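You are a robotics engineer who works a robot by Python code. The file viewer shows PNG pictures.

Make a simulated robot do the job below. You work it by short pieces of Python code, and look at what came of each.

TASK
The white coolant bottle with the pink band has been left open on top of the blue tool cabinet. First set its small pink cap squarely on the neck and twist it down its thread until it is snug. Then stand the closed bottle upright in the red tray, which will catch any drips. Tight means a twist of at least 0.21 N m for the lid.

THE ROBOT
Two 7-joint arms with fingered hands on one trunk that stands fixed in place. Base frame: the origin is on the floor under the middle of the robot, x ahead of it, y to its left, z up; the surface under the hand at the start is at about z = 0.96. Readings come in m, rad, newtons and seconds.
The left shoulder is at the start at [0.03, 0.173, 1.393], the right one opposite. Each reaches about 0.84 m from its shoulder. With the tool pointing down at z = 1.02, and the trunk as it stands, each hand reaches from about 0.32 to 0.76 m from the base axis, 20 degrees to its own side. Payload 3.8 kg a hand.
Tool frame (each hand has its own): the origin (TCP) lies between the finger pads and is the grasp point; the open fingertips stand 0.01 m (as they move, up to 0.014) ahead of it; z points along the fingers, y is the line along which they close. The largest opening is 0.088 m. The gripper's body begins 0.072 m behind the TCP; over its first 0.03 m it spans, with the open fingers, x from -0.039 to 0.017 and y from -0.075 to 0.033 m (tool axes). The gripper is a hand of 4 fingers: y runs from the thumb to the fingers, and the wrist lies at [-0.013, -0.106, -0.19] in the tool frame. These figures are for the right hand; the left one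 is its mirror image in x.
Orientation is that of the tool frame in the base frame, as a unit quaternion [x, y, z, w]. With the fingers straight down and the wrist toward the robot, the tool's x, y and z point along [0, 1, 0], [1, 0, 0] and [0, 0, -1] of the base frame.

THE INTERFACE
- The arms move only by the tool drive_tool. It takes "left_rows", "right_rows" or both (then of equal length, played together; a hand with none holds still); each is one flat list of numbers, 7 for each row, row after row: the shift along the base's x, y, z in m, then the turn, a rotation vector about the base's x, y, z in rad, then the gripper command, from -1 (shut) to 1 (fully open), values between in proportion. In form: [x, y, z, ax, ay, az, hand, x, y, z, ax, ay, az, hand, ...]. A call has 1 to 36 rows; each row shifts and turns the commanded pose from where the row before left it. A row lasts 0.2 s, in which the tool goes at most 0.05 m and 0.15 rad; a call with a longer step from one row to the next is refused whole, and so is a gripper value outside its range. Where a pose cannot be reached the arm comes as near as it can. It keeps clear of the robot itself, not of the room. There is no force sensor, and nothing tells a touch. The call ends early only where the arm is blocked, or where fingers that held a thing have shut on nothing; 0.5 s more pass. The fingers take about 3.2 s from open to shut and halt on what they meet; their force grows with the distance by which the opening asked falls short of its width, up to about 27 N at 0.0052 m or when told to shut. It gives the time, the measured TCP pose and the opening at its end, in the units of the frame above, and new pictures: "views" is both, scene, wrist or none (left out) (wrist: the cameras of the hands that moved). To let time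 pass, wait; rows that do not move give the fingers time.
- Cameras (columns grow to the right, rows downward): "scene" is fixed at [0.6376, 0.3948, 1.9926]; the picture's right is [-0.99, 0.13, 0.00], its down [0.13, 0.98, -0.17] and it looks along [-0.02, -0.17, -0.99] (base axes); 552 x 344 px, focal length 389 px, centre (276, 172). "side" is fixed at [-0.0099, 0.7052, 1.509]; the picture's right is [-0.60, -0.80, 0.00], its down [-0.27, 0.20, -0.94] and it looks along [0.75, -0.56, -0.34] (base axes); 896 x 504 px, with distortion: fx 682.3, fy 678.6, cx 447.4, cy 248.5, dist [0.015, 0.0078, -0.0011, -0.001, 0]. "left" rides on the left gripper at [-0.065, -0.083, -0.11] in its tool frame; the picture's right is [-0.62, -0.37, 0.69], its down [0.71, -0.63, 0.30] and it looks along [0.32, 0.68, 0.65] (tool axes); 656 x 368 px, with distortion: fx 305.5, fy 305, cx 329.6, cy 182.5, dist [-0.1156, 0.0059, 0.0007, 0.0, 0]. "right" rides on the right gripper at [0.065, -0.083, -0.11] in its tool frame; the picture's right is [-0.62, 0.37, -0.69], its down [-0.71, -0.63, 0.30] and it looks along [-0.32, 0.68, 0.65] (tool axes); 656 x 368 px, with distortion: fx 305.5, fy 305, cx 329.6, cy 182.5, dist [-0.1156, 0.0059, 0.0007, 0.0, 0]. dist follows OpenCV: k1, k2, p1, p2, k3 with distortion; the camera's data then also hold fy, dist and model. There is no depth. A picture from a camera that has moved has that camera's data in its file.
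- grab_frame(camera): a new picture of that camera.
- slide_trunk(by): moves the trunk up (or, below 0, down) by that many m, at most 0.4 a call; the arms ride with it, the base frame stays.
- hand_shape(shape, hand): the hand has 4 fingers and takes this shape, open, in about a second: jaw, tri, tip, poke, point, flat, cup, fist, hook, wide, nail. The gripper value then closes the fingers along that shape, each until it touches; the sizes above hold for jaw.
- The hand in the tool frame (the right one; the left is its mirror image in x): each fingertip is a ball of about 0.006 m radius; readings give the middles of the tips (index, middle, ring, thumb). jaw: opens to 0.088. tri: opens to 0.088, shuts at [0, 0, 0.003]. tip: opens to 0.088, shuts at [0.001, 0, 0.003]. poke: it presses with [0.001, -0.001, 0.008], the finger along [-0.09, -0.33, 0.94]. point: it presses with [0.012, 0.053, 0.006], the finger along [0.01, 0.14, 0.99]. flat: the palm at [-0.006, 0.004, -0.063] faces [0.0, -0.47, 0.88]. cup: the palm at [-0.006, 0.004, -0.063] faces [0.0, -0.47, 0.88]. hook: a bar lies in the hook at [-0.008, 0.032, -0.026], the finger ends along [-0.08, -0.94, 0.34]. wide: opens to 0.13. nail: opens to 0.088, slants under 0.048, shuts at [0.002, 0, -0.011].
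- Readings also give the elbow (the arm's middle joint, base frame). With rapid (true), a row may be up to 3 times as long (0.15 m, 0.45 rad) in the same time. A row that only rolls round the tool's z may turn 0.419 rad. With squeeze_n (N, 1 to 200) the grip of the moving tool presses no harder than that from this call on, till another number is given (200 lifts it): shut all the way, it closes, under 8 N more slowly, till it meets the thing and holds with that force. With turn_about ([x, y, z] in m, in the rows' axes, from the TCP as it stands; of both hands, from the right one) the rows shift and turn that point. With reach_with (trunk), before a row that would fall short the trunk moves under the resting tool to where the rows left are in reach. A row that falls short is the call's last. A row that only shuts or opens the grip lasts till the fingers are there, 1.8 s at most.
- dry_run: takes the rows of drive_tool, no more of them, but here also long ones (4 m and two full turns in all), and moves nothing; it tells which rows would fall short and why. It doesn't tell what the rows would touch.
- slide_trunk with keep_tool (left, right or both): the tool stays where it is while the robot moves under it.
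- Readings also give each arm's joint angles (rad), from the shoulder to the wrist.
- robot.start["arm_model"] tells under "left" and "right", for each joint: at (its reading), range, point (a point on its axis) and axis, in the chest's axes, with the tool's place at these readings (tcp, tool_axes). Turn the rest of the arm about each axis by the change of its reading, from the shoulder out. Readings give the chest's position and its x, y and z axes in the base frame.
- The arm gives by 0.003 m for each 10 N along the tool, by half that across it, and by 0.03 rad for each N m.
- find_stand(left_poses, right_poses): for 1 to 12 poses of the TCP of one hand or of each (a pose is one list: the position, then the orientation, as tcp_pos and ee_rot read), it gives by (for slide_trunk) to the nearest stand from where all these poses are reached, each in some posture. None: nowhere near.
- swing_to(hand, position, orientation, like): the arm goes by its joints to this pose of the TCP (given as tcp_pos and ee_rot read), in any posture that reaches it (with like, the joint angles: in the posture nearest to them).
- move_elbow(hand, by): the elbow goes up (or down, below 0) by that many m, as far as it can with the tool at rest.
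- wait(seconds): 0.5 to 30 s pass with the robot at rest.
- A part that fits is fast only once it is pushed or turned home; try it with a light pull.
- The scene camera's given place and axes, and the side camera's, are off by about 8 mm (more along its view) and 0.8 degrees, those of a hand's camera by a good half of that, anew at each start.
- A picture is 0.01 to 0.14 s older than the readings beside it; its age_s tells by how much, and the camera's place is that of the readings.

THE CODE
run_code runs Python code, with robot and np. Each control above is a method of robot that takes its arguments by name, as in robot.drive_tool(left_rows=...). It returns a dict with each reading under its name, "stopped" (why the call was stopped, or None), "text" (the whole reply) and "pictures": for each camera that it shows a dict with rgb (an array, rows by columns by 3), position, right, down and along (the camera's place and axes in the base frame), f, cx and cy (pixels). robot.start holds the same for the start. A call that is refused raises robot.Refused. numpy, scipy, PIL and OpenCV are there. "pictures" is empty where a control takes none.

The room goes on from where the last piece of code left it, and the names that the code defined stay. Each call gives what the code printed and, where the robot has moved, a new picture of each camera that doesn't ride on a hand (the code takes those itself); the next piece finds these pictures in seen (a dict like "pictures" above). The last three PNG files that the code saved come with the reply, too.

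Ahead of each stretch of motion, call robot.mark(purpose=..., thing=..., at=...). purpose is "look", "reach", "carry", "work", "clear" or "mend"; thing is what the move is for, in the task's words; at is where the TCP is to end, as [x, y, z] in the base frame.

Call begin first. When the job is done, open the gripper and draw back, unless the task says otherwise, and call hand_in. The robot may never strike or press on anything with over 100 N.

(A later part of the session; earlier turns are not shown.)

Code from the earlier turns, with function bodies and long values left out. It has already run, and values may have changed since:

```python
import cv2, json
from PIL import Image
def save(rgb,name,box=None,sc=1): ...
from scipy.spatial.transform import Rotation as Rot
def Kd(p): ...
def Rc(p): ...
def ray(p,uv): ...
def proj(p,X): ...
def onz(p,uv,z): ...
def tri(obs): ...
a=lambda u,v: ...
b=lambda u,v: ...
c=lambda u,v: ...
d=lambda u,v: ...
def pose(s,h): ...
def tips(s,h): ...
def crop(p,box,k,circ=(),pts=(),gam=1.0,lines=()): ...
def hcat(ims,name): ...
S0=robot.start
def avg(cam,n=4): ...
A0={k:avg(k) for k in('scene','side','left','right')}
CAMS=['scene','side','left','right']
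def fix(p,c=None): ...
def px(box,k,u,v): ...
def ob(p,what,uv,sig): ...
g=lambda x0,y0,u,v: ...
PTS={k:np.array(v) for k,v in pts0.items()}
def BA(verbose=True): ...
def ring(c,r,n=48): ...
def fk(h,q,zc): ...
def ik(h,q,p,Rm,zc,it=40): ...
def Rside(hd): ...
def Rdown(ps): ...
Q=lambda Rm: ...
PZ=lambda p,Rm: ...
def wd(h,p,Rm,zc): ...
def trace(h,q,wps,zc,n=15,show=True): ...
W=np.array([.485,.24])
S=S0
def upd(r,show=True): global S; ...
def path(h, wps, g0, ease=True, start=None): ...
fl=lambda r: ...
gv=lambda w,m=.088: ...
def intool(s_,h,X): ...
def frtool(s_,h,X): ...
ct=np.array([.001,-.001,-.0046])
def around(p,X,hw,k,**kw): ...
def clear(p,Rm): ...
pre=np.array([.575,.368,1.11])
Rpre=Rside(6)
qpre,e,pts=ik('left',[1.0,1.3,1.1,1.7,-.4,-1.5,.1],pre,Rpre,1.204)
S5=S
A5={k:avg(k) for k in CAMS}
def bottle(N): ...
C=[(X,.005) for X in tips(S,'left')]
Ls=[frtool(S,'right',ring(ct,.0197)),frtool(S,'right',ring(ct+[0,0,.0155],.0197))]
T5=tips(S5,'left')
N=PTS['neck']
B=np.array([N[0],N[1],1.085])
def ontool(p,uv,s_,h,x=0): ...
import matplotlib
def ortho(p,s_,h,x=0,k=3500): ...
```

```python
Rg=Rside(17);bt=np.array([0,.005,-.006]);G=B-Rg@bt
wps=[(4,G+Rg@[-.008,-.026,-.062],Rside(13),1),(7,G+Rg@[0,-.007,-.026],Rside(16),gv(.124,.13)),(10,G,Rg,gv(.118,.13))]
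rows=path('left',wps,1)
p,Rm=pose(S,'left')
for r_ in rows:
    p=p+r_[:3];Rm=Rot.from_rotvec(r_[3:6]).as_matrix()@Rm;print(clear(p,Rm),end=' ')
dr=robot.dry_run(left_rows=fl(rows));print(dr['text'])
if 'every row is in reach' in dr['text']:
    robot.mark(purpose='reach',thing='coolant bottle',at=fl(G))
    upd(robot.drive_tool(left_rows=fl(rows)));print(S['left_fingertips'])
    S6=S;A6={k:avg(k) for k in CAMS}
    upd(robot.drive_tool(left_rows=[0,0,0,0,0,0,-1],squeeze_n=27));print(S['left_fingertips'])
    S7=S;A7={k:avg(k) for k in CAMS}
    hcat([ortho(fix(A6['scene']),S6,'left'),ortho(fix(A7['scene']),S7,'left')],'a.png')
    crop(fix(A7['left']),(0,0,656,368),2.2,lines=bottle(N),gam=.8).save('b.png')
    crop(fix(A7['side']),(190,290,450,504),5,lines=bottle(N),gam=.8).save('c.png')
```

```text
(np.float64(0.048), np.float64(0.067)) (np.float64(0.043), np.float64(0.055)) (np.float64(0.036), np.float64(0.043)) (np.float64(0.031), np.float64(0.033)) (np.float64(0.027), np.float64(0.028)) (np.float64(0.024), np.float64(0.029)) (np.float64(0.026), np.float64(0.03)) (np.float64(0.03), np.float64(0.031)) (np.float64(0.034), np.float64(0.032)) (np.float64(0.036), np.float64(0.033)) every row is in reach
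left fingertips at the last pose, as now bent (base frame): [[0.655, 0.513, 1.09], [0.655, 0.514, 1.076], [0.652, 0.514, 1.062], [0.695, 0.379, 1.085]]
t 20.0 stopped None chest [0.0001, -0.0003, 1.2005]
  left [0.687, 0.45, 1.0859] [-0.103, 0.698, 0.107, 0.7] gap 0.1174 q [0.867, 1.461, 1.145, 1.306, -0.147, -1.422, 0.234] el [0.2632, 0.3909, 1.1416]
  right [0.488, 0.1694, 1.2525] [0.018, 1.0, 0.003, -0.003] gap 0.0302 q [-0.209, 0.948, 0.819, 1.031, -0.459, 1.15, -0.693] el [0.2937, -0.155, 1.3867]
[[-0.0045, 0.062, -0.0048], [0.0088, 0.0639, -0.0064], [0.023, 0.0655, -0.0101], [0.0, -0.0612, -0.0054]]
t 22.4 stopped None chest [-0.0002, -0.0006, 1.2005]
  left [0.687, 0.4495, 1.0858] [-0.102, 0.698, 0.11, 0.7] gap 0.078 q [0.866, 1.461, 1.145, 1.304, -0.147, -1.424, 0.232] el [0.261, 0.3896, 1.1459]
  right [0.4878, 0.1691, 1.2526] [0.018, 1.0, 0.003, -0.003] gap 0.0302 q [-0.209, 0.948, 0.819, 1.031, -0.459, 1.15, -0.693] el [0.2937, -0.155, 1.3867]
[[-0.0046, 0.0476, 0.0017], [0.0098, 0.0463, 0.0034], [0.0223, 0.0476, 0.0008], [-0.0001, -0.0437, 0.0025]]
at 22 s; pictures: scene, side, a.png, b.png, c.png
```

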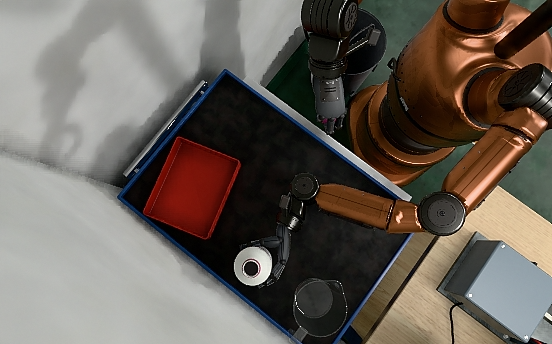

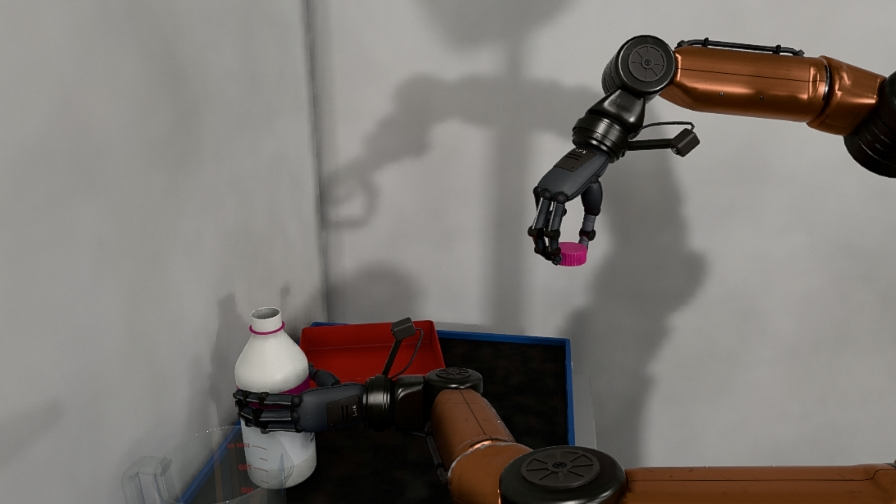

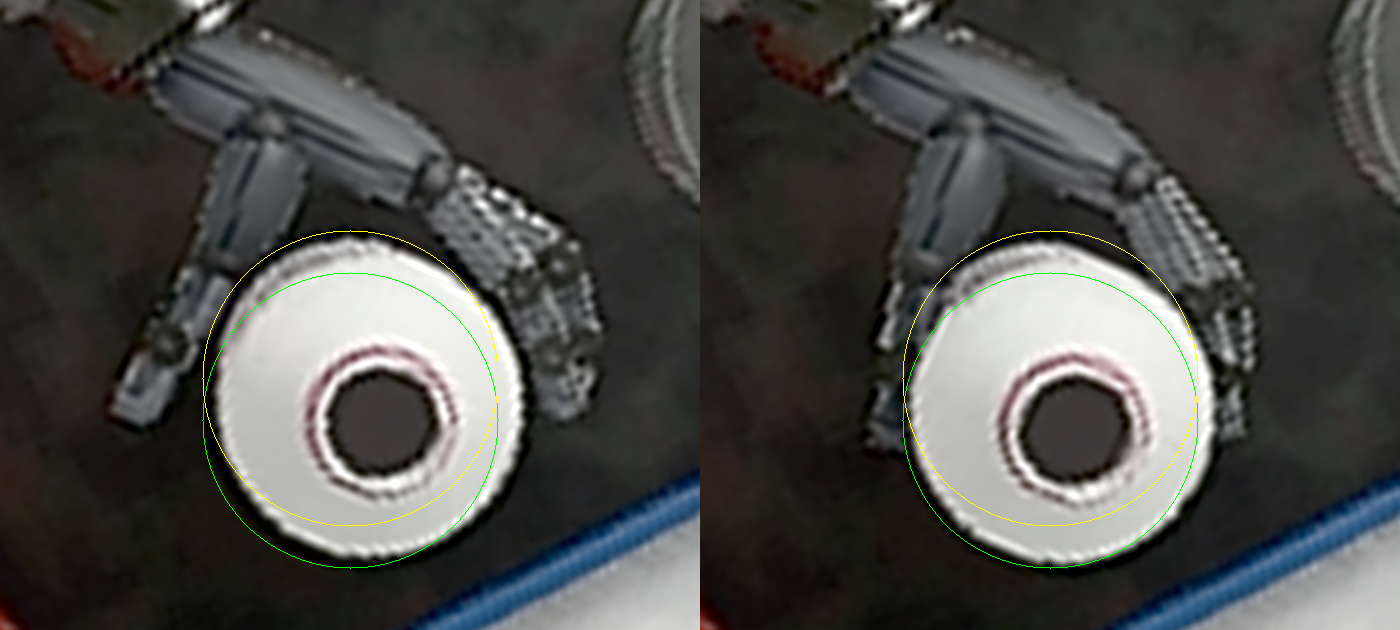

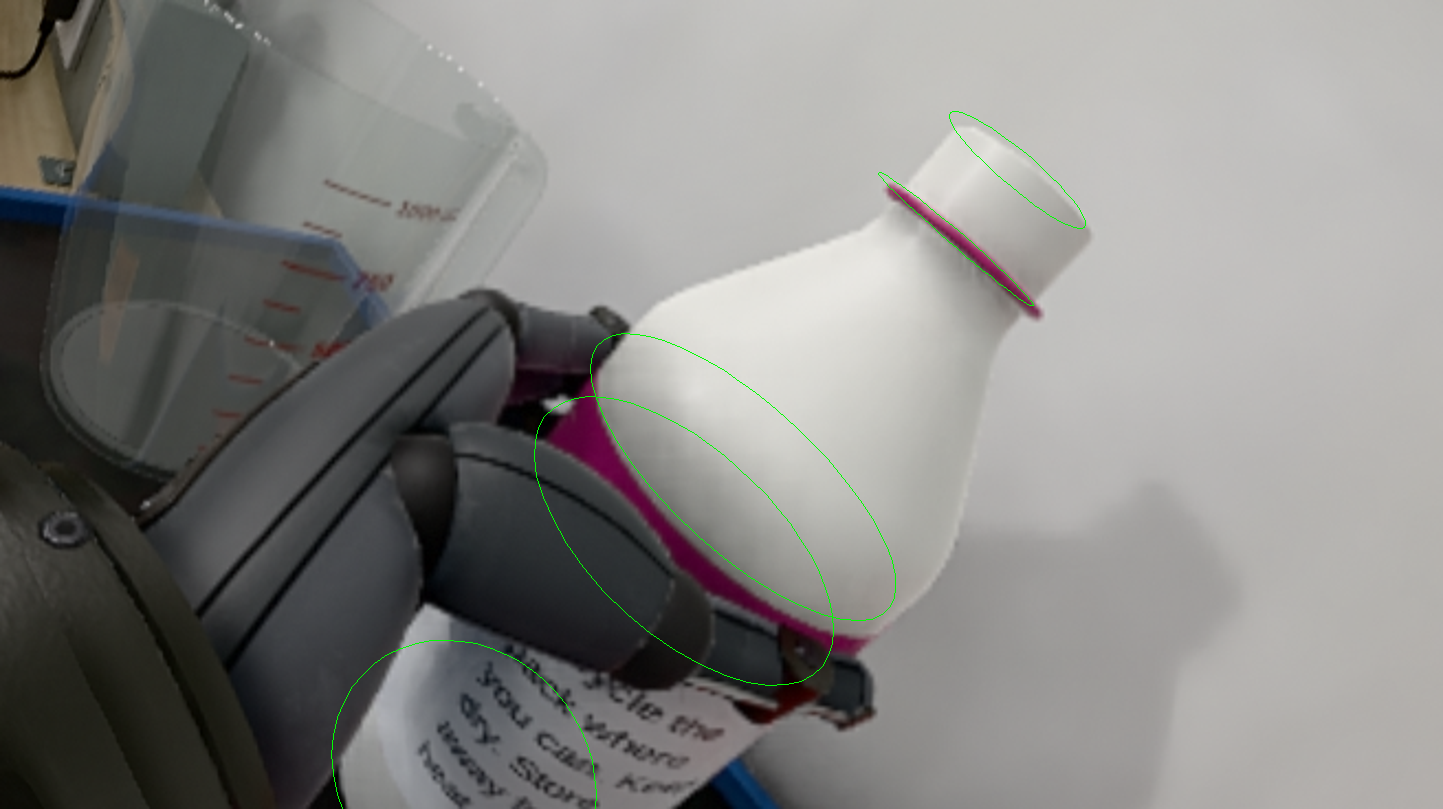

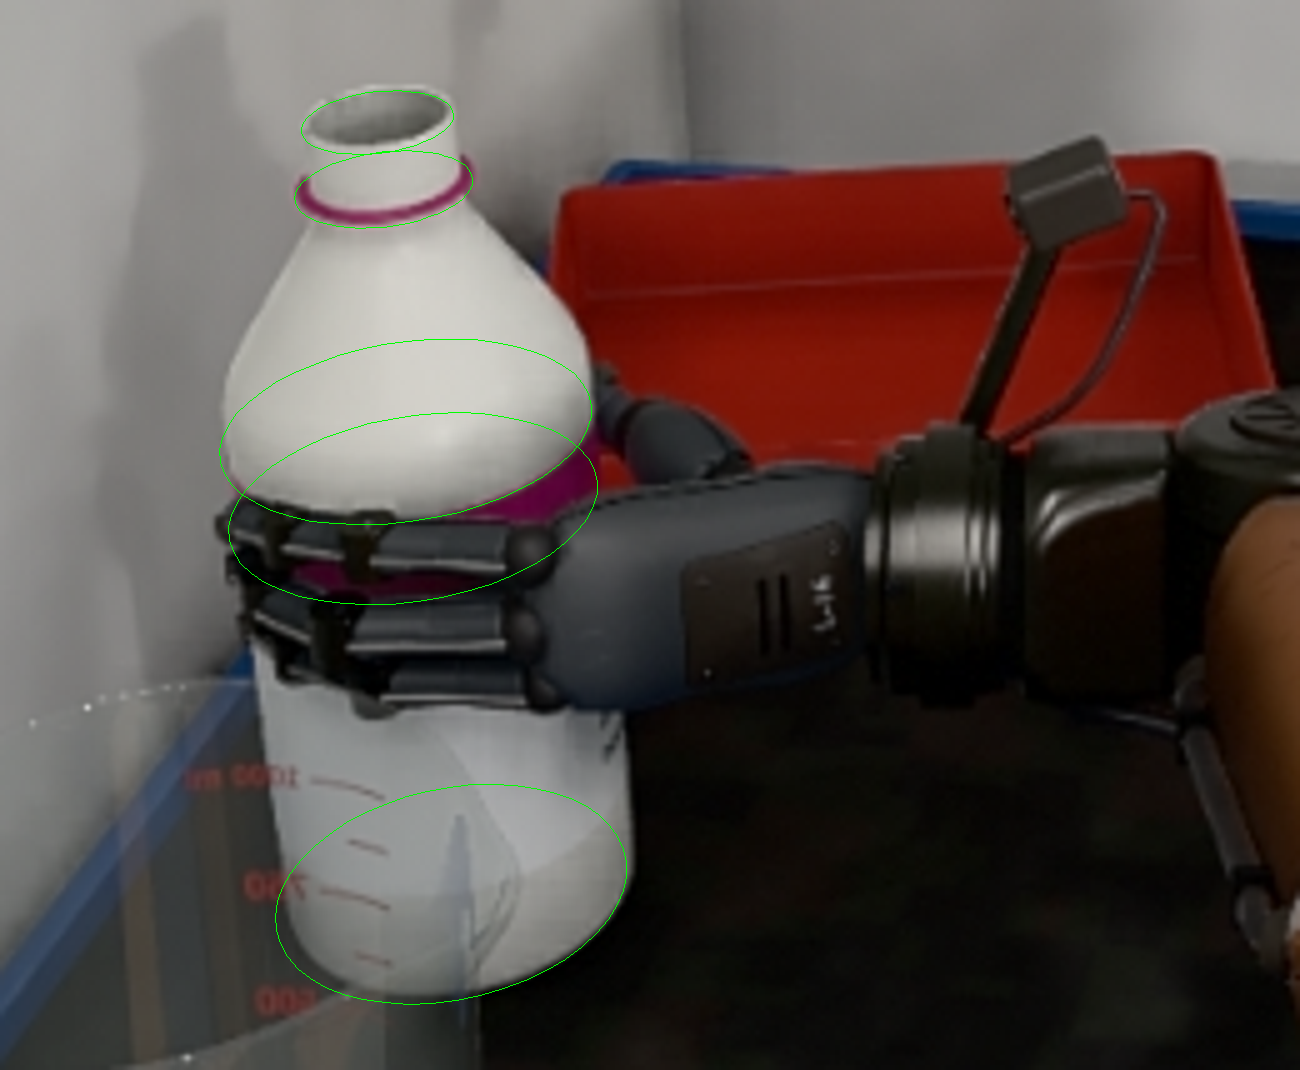

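```python
bt=np.array([0,.003,-.004]);Rw=Rside(-25);zg=1.0858
GW=np.array([W[0],W[1],zg])-Rw@bt
robot.mark(purpose='carry',thing='coolant bottle',at=fl(GW))
p,Rm=pose(S,'left')
rows=path('left',[(2,p+[-.002,-.002,.01],Rg,-1),(5,p+[-.015,-.016,.022],Rside(14),-1)],-1)
upd(robot.drive_tool(left_rows=fl(rows)));print(S['left_fingertips'])
S8=S;A8={k:avg(k) for k in CAMS}
nt=np.array([-(N[2]-zg),.003,-.004])
N8=frtool(S,'left',nt)
crop(fix(A8['left']),(0,0,656,368),2.2,lines=bottle(N8),gam=.8).save('b.png')
crop(fix(A8['side']),(200,280,460,504),5,lines=bottle(N8),gam=.8).save('c.png')
```

```text
t 24.6 stopped None chest [0.0015, 0.0002, 1.2016]
  left [0.6715, 0.4319, 1.1073] [-0.087, 0.703, 0.081, 0.701] gap 0.0773 q [0.939, 1.41, 1.189, 1.487, -0.126, -1.45, 0.19] el [0.2442, 0.4111, 1.158]
  right [0.4872, 0.1682, 1.2501] [0.019, 1.0, 0.003, -0.003] gap 0.0302 q [-0.208, 0.948, 0.819, 1.033, -0.459, 1.148, -0.693] el [0.2973, -0.1549, 1.391]
[[-0.0046, 0.0476, 0.0017], [0.0097, 0.0448, 0.0029], [0.0245, 0.046, 0.0011], [0.0016, -0.0428, 0.0036]]
at 25 s; pictures: scene, side, b.png, c.png
```

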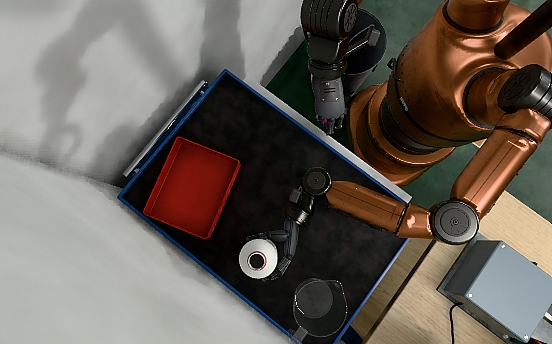

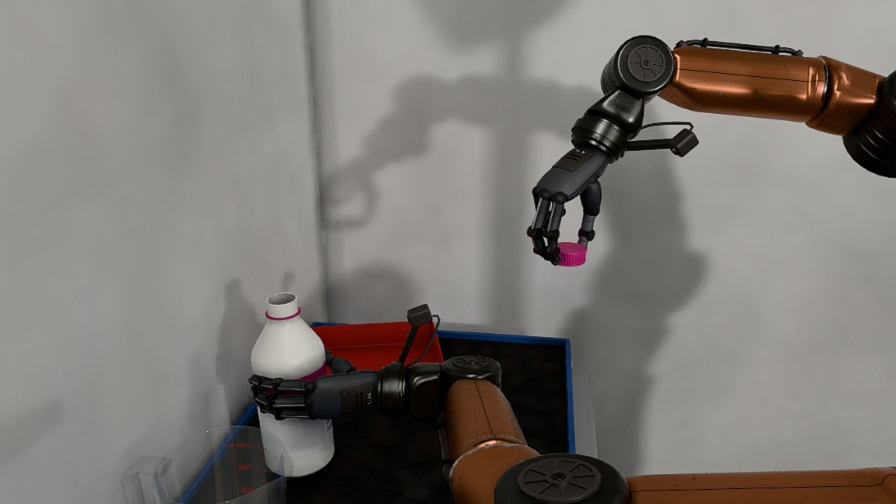

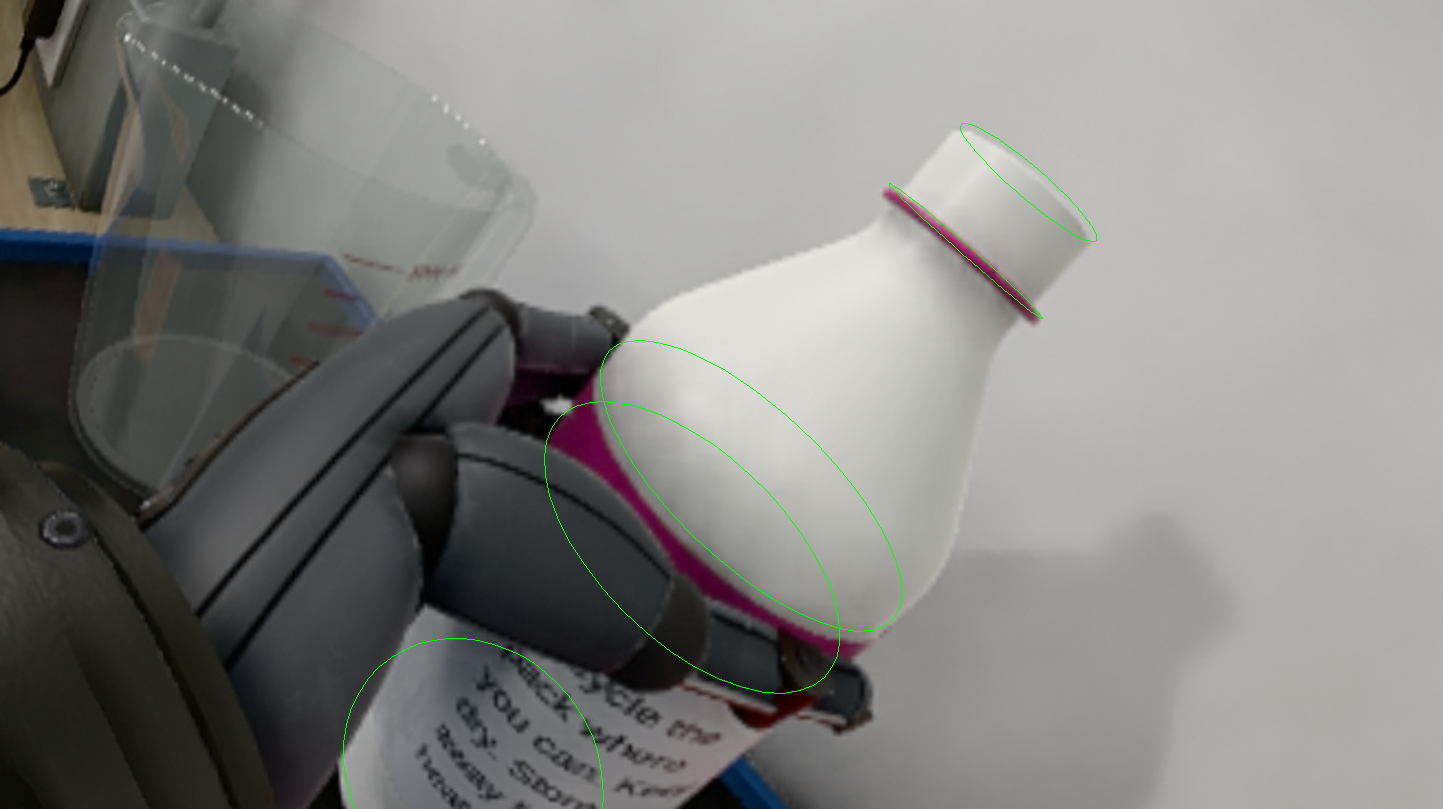

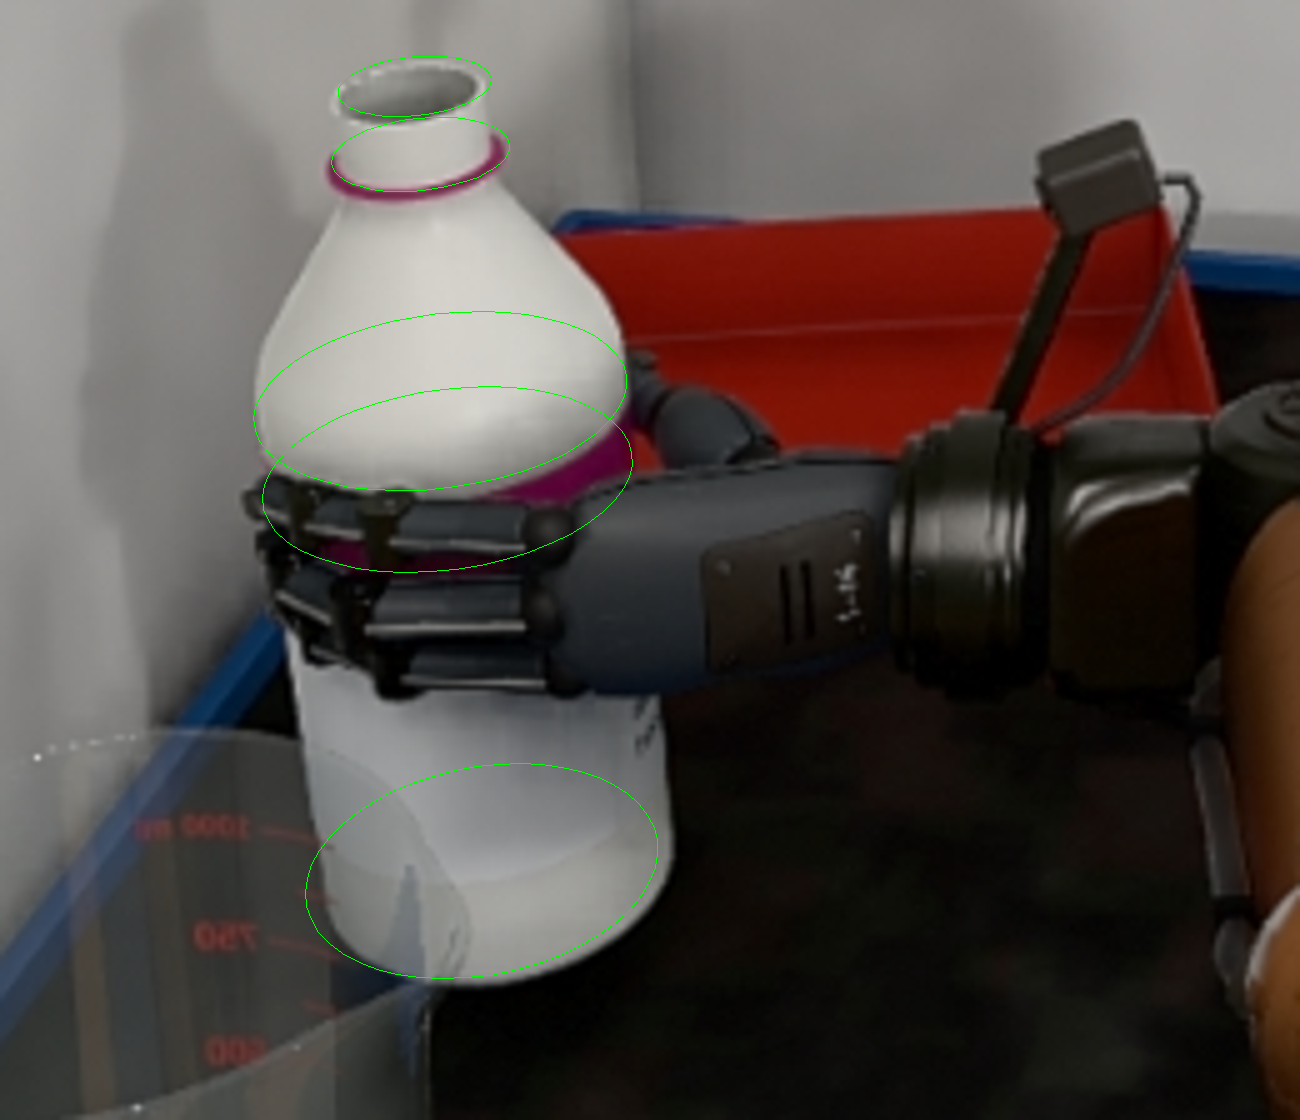

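```python
p,Rm=pose(S,'left')
GW[2]=1.085
rows=path('left',[(8,[(p[0]+GW[0])/2,(p[1]+GW[1])/2,1.11],Rside(-6),-1),(17,GW+[.004,.004,.014],Rside(-24),-1),(21,GW,Rw,-1)],-1)
dr=robot.dry_run(left_rows=fl(rows));print(dr['text'])
if 'every row is in reach' in dr['text']:
    upd(robot.drive_tool(left_rows=fl(rows)));print(S['left_fingertips'])
    S9=S;A9={k:avg(k) for k in CAMS}
    N9=frtool(S,'left',nt);print(N9,pose(S,'left')[1])
    Lc=[frtool(S,'right',ring(ct,.0197)),frtool(S,'right',ring(ct+[0,0,.0155],.0197))]
    hcat([crop(fix(A9['left']),(230,0,656,368),2,lines=bottle(N9)+Lc,gam=.8),crop(fix(A9['right']),(100,0,450,368),2,lines=bottle(N9)+Lc,gam=.8)],'a.png')
    hcat([around(fix(A9['scene']),N9,25,14,lines=bottle(N9)[:1]),around(fix(A9['side']),N9,35,10,lines=bottle(N9)[:1])],'b.png')
    crop(fix(A9['side']),(420,220,680,504),4,lines=bottle(N9)+Lc,gam=.8).save('c.png')
```

```text
every row is in reach
left fingertips at the last pose, as now bent (base frame): [[0.509, 0.279, 1.089], [0.509, 0.276, 1.075], [0.508, 0.278, 1.061], [0.472, 0.197, 1.084]]
t 29.3 stopped None chest [0.0007, -0.0001, 1.2034]
  left [0.4871, 0.2371, 1.0861] [0.155, 0.689, -0.152, 0.691] gap 0.0771 q [1.312, 1.304, 0.977, 2.456, -0.489, -1.428, 0.253] el [0.1383, 0.4777, 1.1598]
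  right [0.4867, 0.1678, 1.2502] [0.019, 1.0, 0.003, -0.003] gap 0.0296 q [-0.208, 0.948, 0.819, 1.037, -0.459, 1.145, -0.693] el [0.2973, -0.1549, 1.391]
[[-0.0055, 0.047, 0.0018], [0.0089, 0.0447, 0.004], [0.0224, 0.0454, 0.0016], [0.0012, -0.0439, 0.0026]]
[0.4844 0.2412 1.1794] [[ 0.0037  0.4239  0.9057]
 [ 0.0035  0.9057 -0.4239]
 [-1.      0.0048  0.0018]]
scene box 306 132 k 14
side box 483 291 k 10
at 29 s; pictures: scene, side, a.png, b.png, c.png
```

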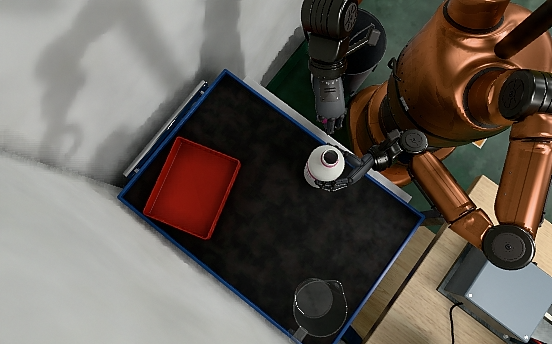

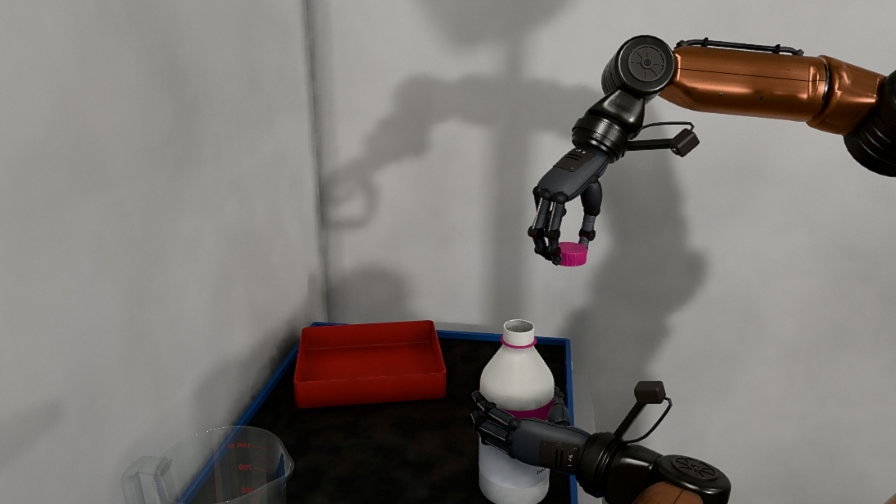

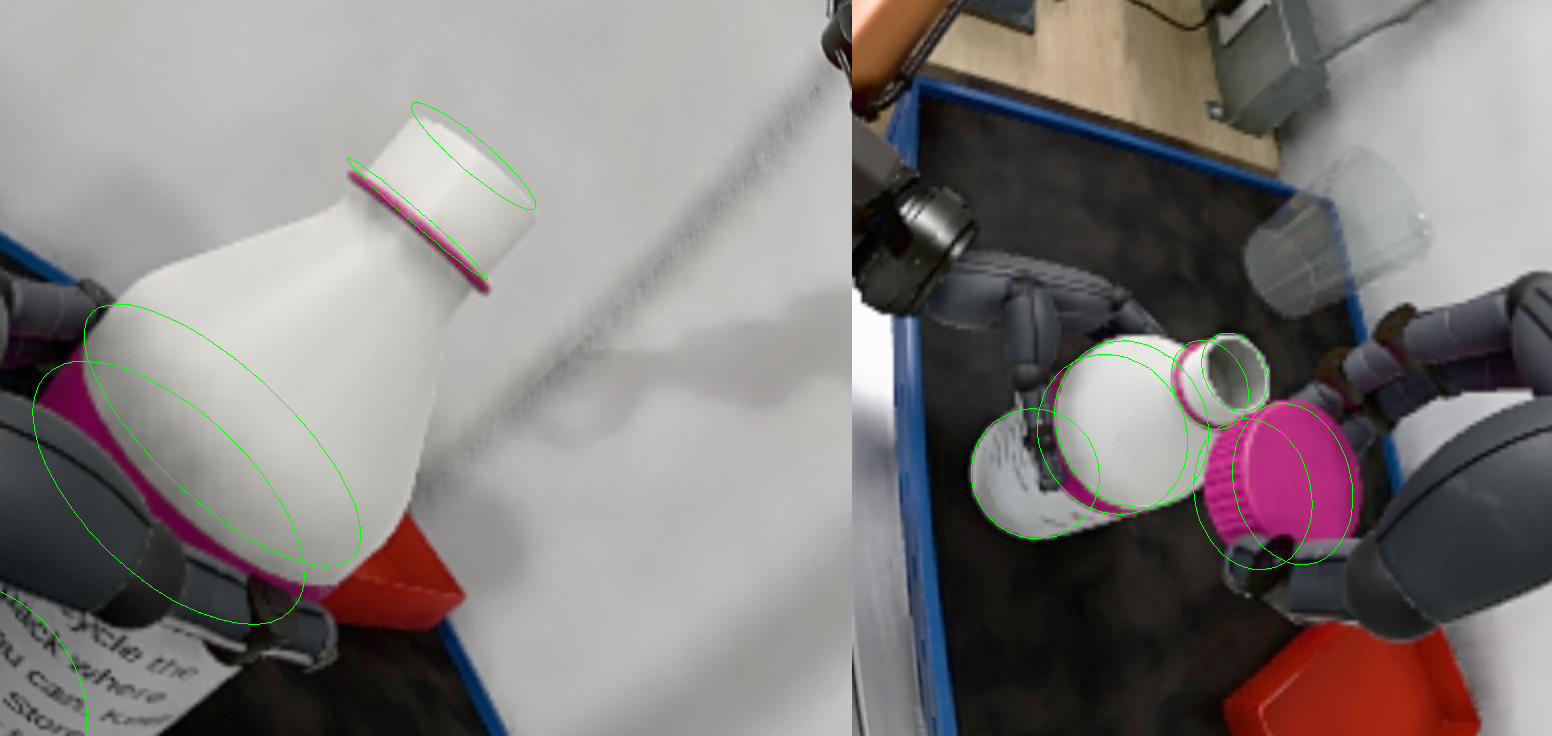

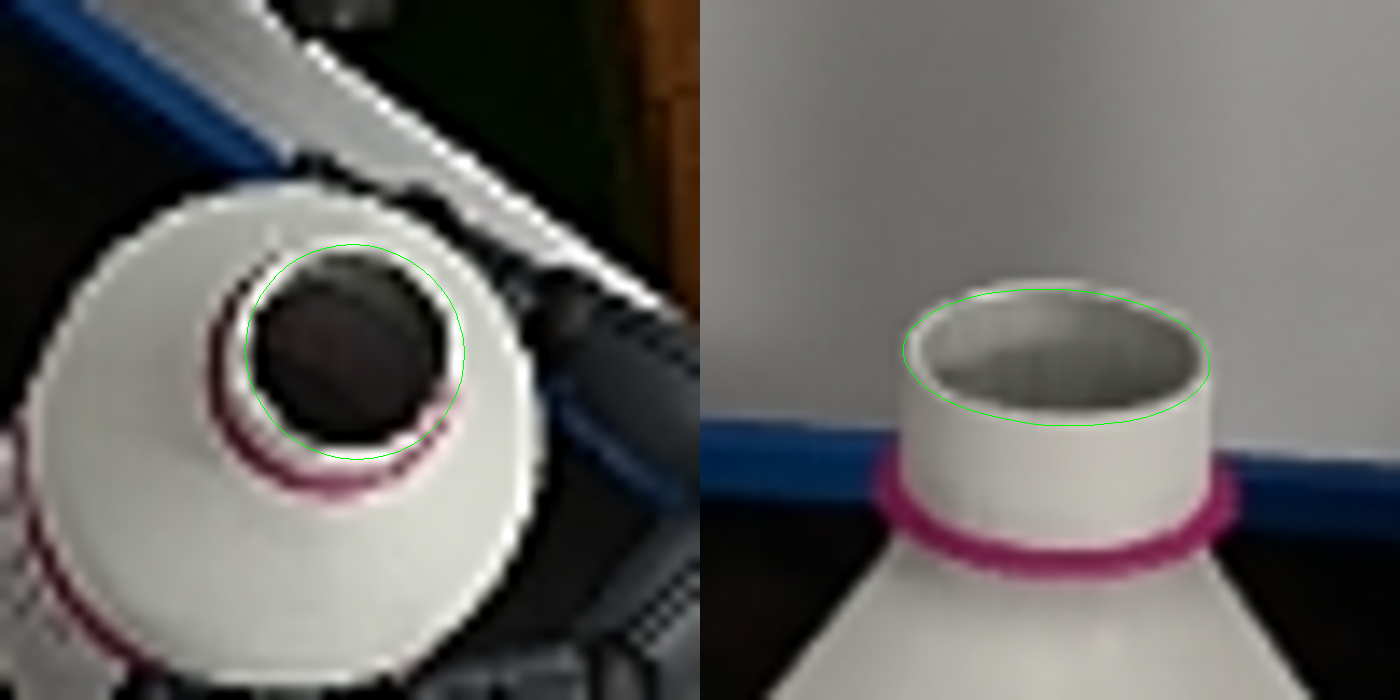

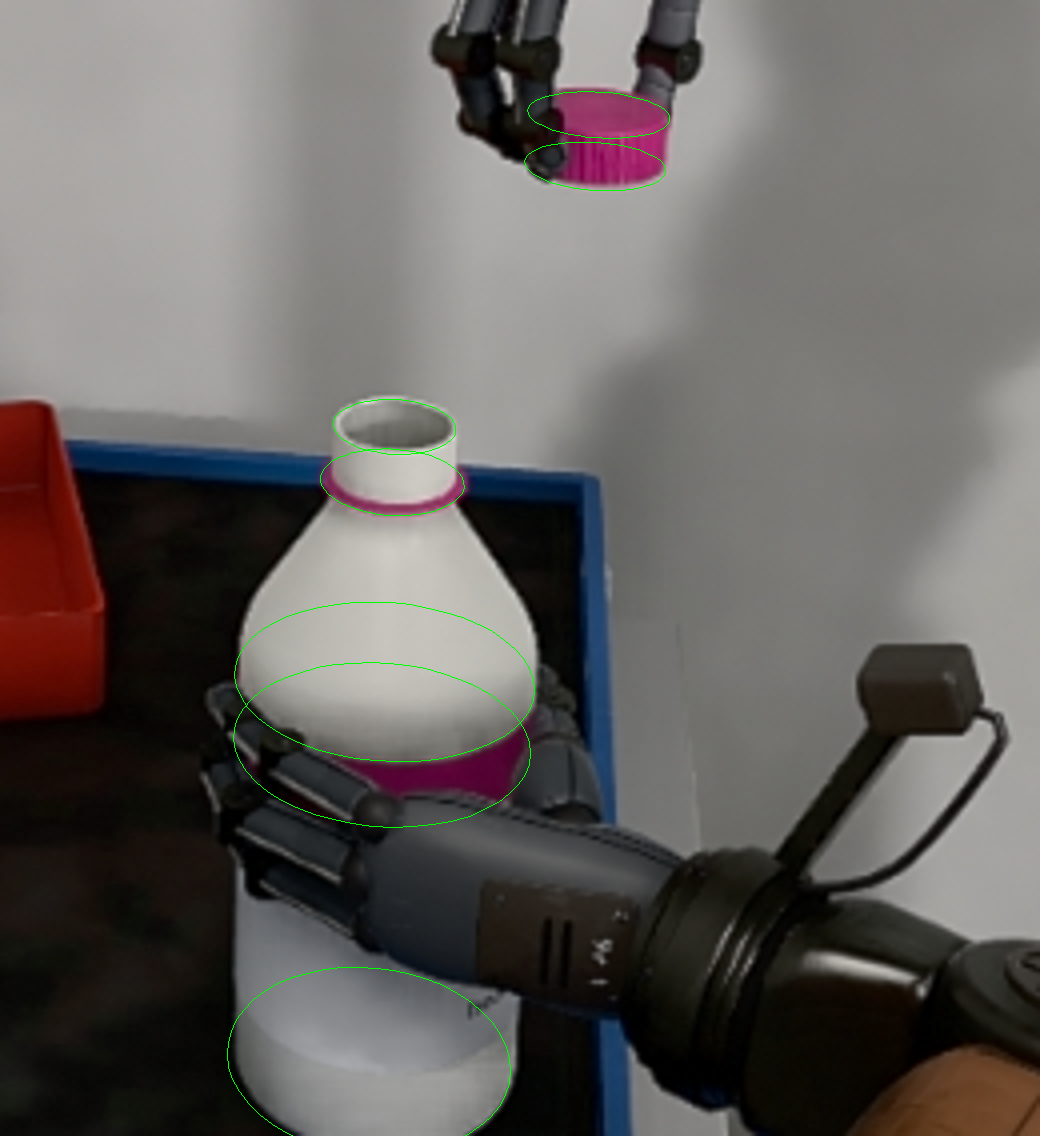

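```python
NW,res=tri([(fix(A9['scene']),px((306,132),14,349,350)),(fix(A9['side']),px((483,291),10,1058-700,350))]);print(NW,res)
ct=np.array([.001,-.001,-.0046])
def tcpfor(ps,z,c=None):
    c=NW if c is None else c
    o=Rdown(ps)@ct; return np.array([c[0]-o[0],c[1]-o[1],z])
def twist(ps0,ps1,z0,z1,g,n,start=None):
    u=np.linspace(0,1,n+1);u=.7*u+.3*(3*u**2-2*u**3)
    g=np.broadcast_to(g,(n,))
    return [(i,tcpfor(ps0+(ps1-ps0)*u[i],z0+(z1-z0)*u[i]),Rdown(ps0+(ps1-ps0)*u[i]),g[i-1]) for i in range(1,n+1)]
for ps0,ps1 in((98,-30),(103,-36),(108,-42),(113,-48)):
    r1=path('right',[(5,tcpfor(ps0,1.19),Rdown(ps0),-1)],-1,False)
    r2=path('right',twist(ps0,ps1,1.18,1.18,-1,24),-1,False,start=(tcpfor(ps0,1.19),Rdown(ps0)))
    print(ps0,ps1,robot.dry_run(right_rows=fl(np.vstack([r1,r2])))['text'][:400])
```

```text
[0.4851 0.2406 1.1796] [array([ 0.1, -0.1]), array([-0.2,  0.1])]
98 -30 every row is in reach
right fingertips at the last pose, as now bent (base frame): [[0.508, 0.237, 1.178], [0.5, 0.225, 1.178], [0.474, 0.224, 1.237], [0.465, 0.253, 1.178]]
103 -36 every row is in reach
right fingertips at the last pose, as now bent (base frame): [[0.507, 0.234, 1.178], [0.498, 0.224, 1.178], [0.472, 0.225, 1.237], [0.466, 0.255, 1.178]]
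108 -42 every row is in reach
right fingertips at the last pose, as now bent (base frame): [[0.507, 0.232, 1.178], [0.496, 0.222, 1.178], [0.47, 0.227, 1.237], [0.468, 0.257, 1.178]]
113 -48 right hand would fall short: row 5, 29 (row 5: the arm is stretched; short by 0.004 m and 0.017 rad; the last pose is in reach with the trunk moved by 0.05 m; with reach_with the robot looks for a place from which the rows are in reach)
right fingertips at the last pose, as now bent (base frame): [[0.506, 0.229, 1.178], [0.494, 0.222, 1.178], [0.469, 0.229, 1.237], [0.469, 0.259, 1.178]]
at 29 s; pictures: scene, side
```

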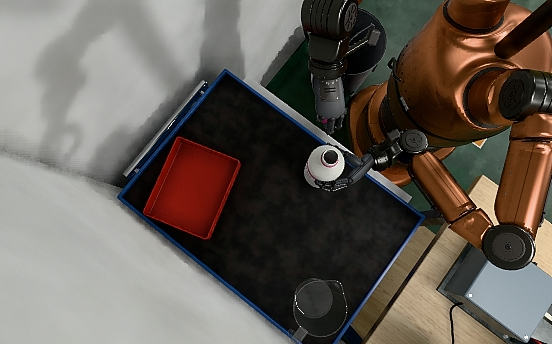

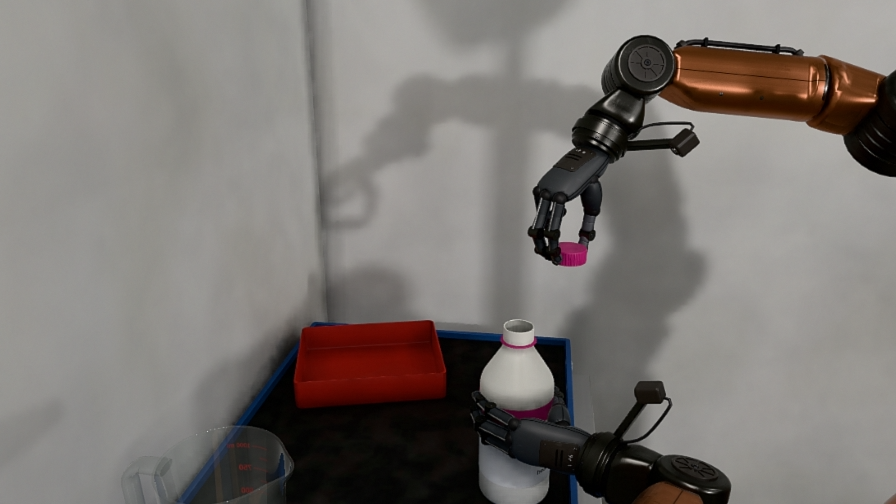

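```python
PS0,PS1=103,-37
tg=tcpfor(PS0,1.197)
robot.mark(purpose='carry',thing='pink cap',at=fl(tcpfor(PS0,1.181)))
rows=path('right',[(5,tg+[0,-.008,.02],Rdown(100),-1),(8,tg,Rdown(PS0),-1)],-1)
upd(robot.drive_tool(right_rows=fl(rows),squeeze_n=15));print(S['right_fingertips'],tg)
def look(lines=True):
    A={k:avg(k) for k in CAMS}
    Lc=[frtool(S,'right',ring(ct,.0197)),frtool(S,'right',ring(ct+[0,0,.0155],.0197))]+bottle(NW)[:2] if lines else []
    crop(fix(A['left']),(380,0,580,170),6,lines=Lc,gam=.9).save('a.png')
    crop(fix(A['side']),(478,280,558,360),12,lines=Lc,gam=.8).save('b.png')
    crop(fix(A['right']),(210,160,400,320),6,lines=Lc,gam=.9).save('c.png')
    return A
S10=S;A10=look()
```

```text
t 31.3 stopped None chest [0.0005, -0.0002, 1.2033]
  left [0.487, 0.2367, 1.0857] [0.156, 0.69, -0.15, 0.691] gap 0.0776 q [1.309, 1.304, 0.976, 2.456, -0.489, -1.431, 0.25] el [0.1396, 0.4751, 1.163]
  right [0.488, 0.2435, 1.1979] [-0.115, 0.993, -0.001, 0.001] gap 0.0296 q [-0.429, 1.269, 0.815, 0.579, -0.48, 1.353, -0.986] el [0.3063, -0.0533, 1.3243]
[[0.0064, 0.0214, 0.003], [-0.0078, 0.019, 0.0029], [-0.0211, -0.0037, -0.0561], [-0.0003, -0.0253, 0.0029]] [0.4859 0.2418 1.197 ]
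at 31 s; pictures: scene, side, a.png, b.png, c.png
```

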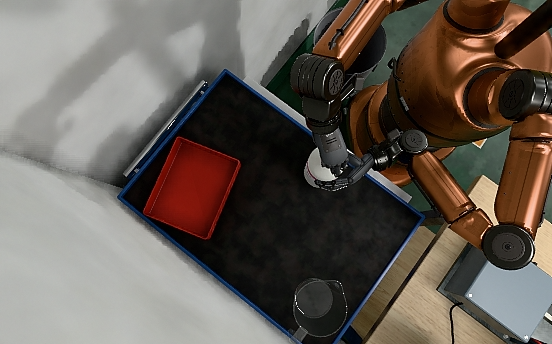

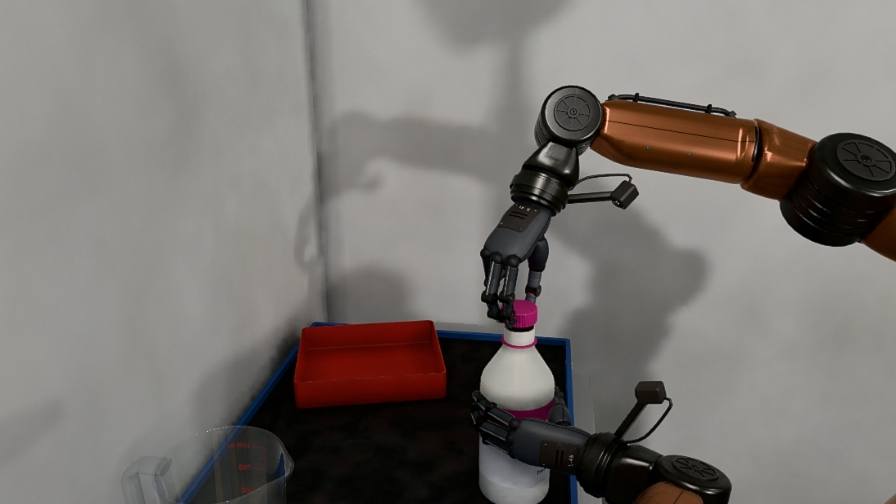

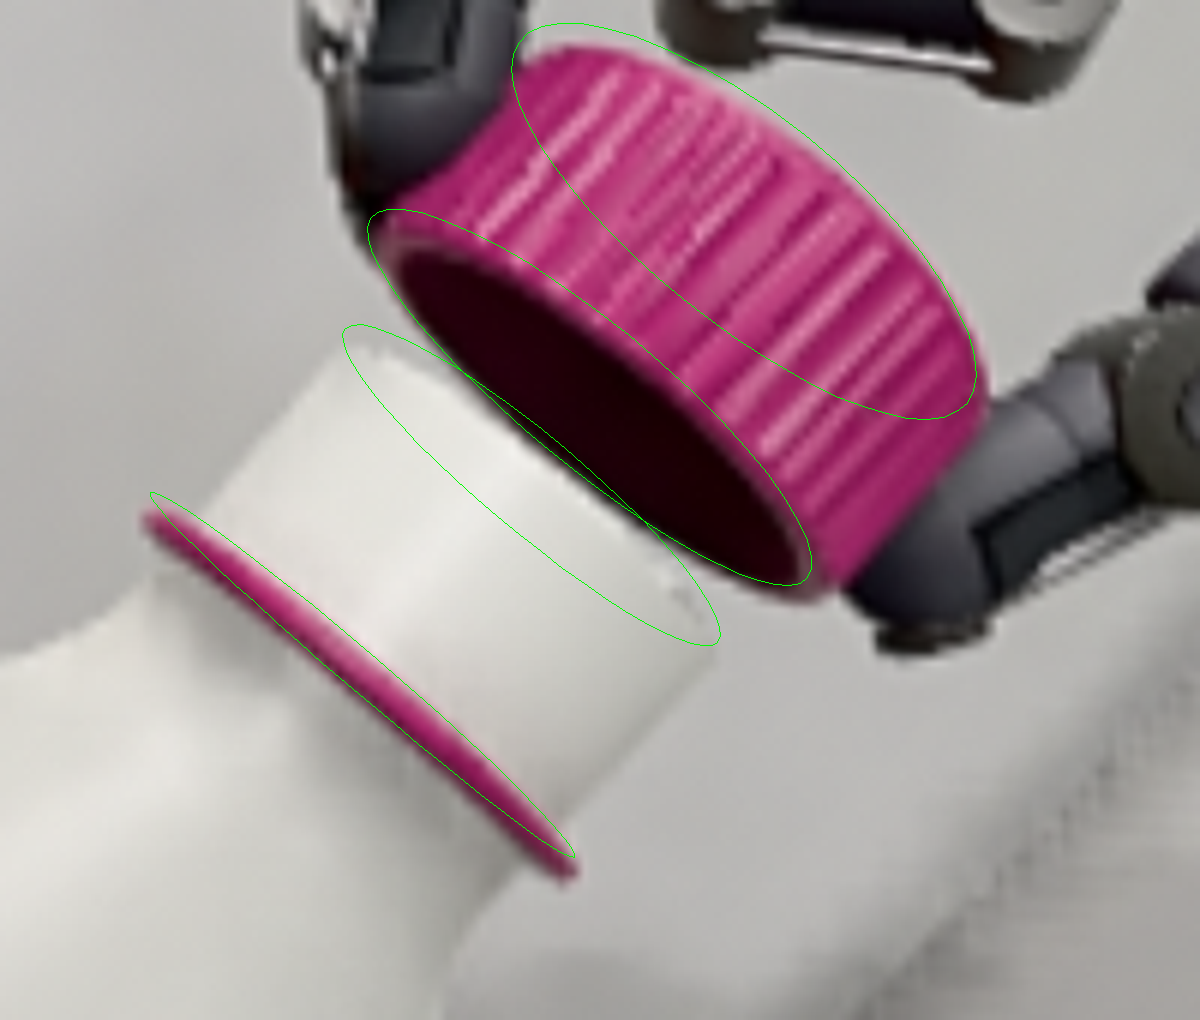

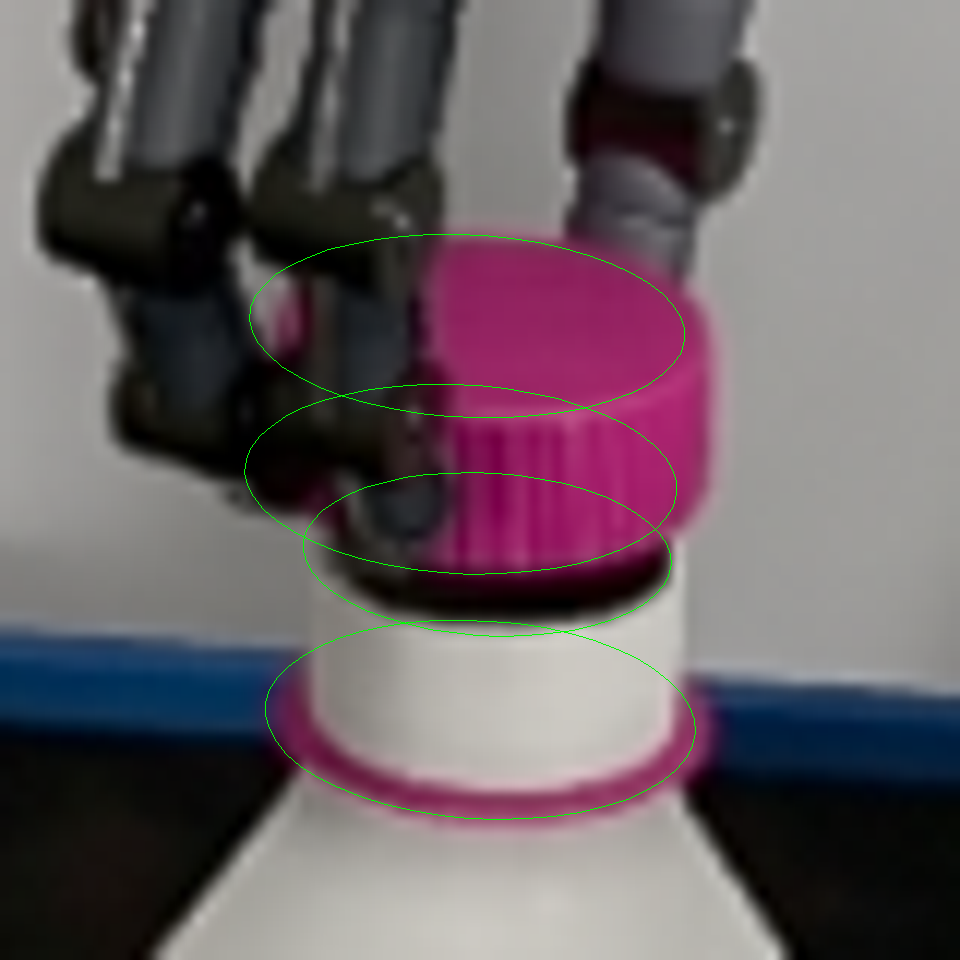

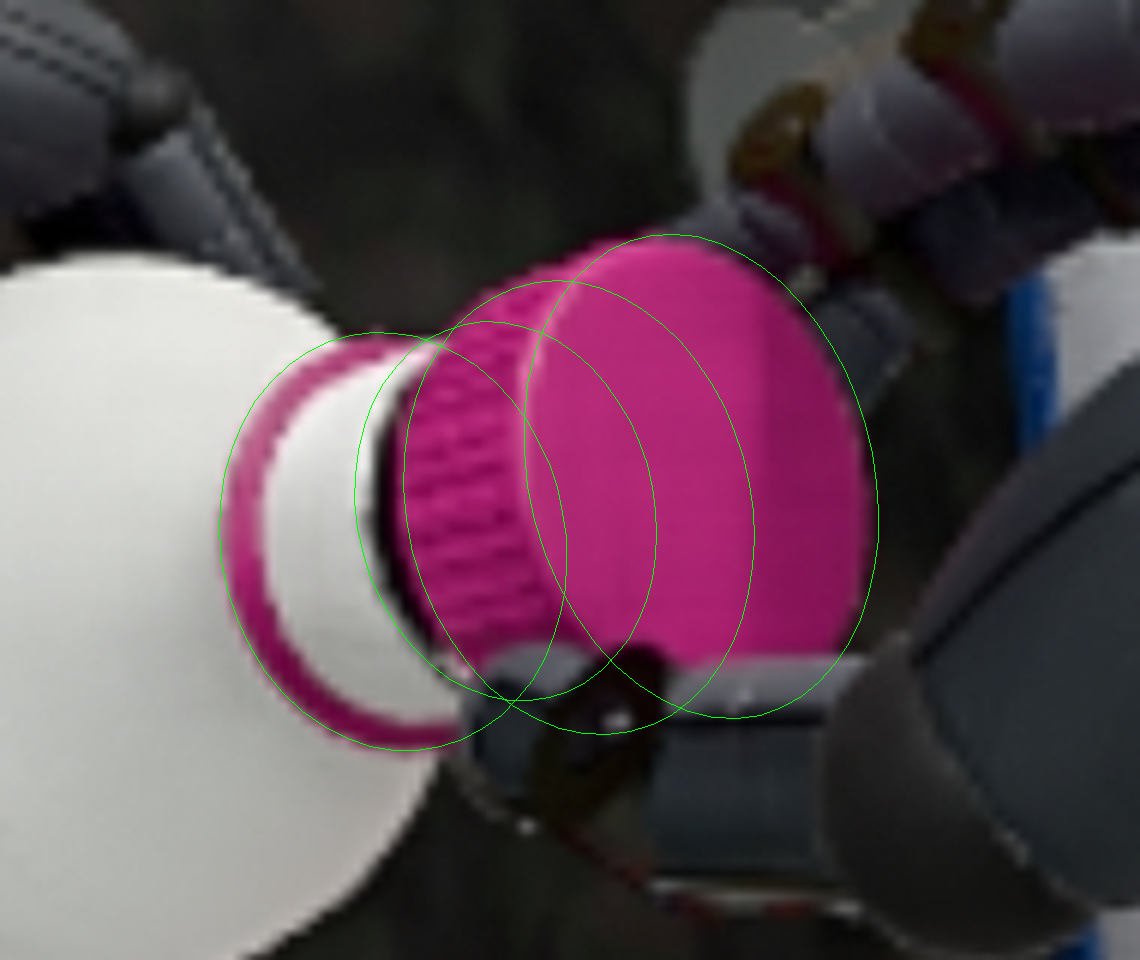

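```python
def Jp(p,X): return np.array([(proj(p,X+e*1e-3)[0]-proj(p,X)[0])/1e-3 for e in np.eye(3)]).T
Xc=frtool(S,'right',ct+[0,0,.0155])
J=np.vstack([Jp(fix(A10[k]),Xc) for k in('left','side','right')])
dv=np.r_[np.array([10+2,18-19])/6,np.array([31-8,0])/12,np.array([-9-6,.5])/6]
w=np.array([1,1,2,2,1,1.])
dl=np.linalg.lstsq(J*w[:,None],dv*w,rcond=None)[0];print(dl,J@dl-dv)
off=Xc+dl-NW;print('cap bottom - neck top',off)
print('cap in tool',intool(S,'right',Xc+dl))
```

```text
[-0.0013 -0.0013  0.0002] [ 0.4554  0.5344 -0.2613 -0.0011  0.0275 -0.7381]
cap bottom - neck top [0.0008 0.0004 0.0075]
cap in tool [ 0.0026 -0.0019  0.0107]
at 31 s; pictures: none, as the robot has not moved
```

```python
ct=np.array([.0022,-.0016,-.0047])
rows=np.array([[-.0008,-.0004,-.003,0,0,0,-1]]+[[0,0,-dz,0,0,0,-1] for dz in(.003,.003,.003,.0025,.002,.001)])
upd(robot.drive_tool(right_rows=fl(rows)));print(S['right_fingertips'])
S11=S;A11=look()
```

```text
t 33.0 stopped None chest [0.0004, 0.0, 1.2033]
  left [0.4867, 0.2368, 1.0857] [0.157, 0.69, -0.15, 0.69] gap 0.0767 q [1.311, 1.302, 0.976, 2.457, -0.49, -1.431, 0.25] el [0.1396, 0.4751, 1.163]
  right [0.4861, 0.2423, 1.1798] [-0.115, 0.993, -0.002, 0.001] gap 0.0296 q [-0.389, 1.258, 0.81, 0.682, -0.48, 1.281, -0.976] el [0.3099, -0.0646, 1.3231]
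[[0.0064, 0.0214, 0.003], [-0.0078, 0.019, 0.0029], [-0.0211, -0.0037, -0.0561], [0.001, -0.025, 0.003]]
at 33 s; pictures: scene, side, a.png, b.png, c.png
```

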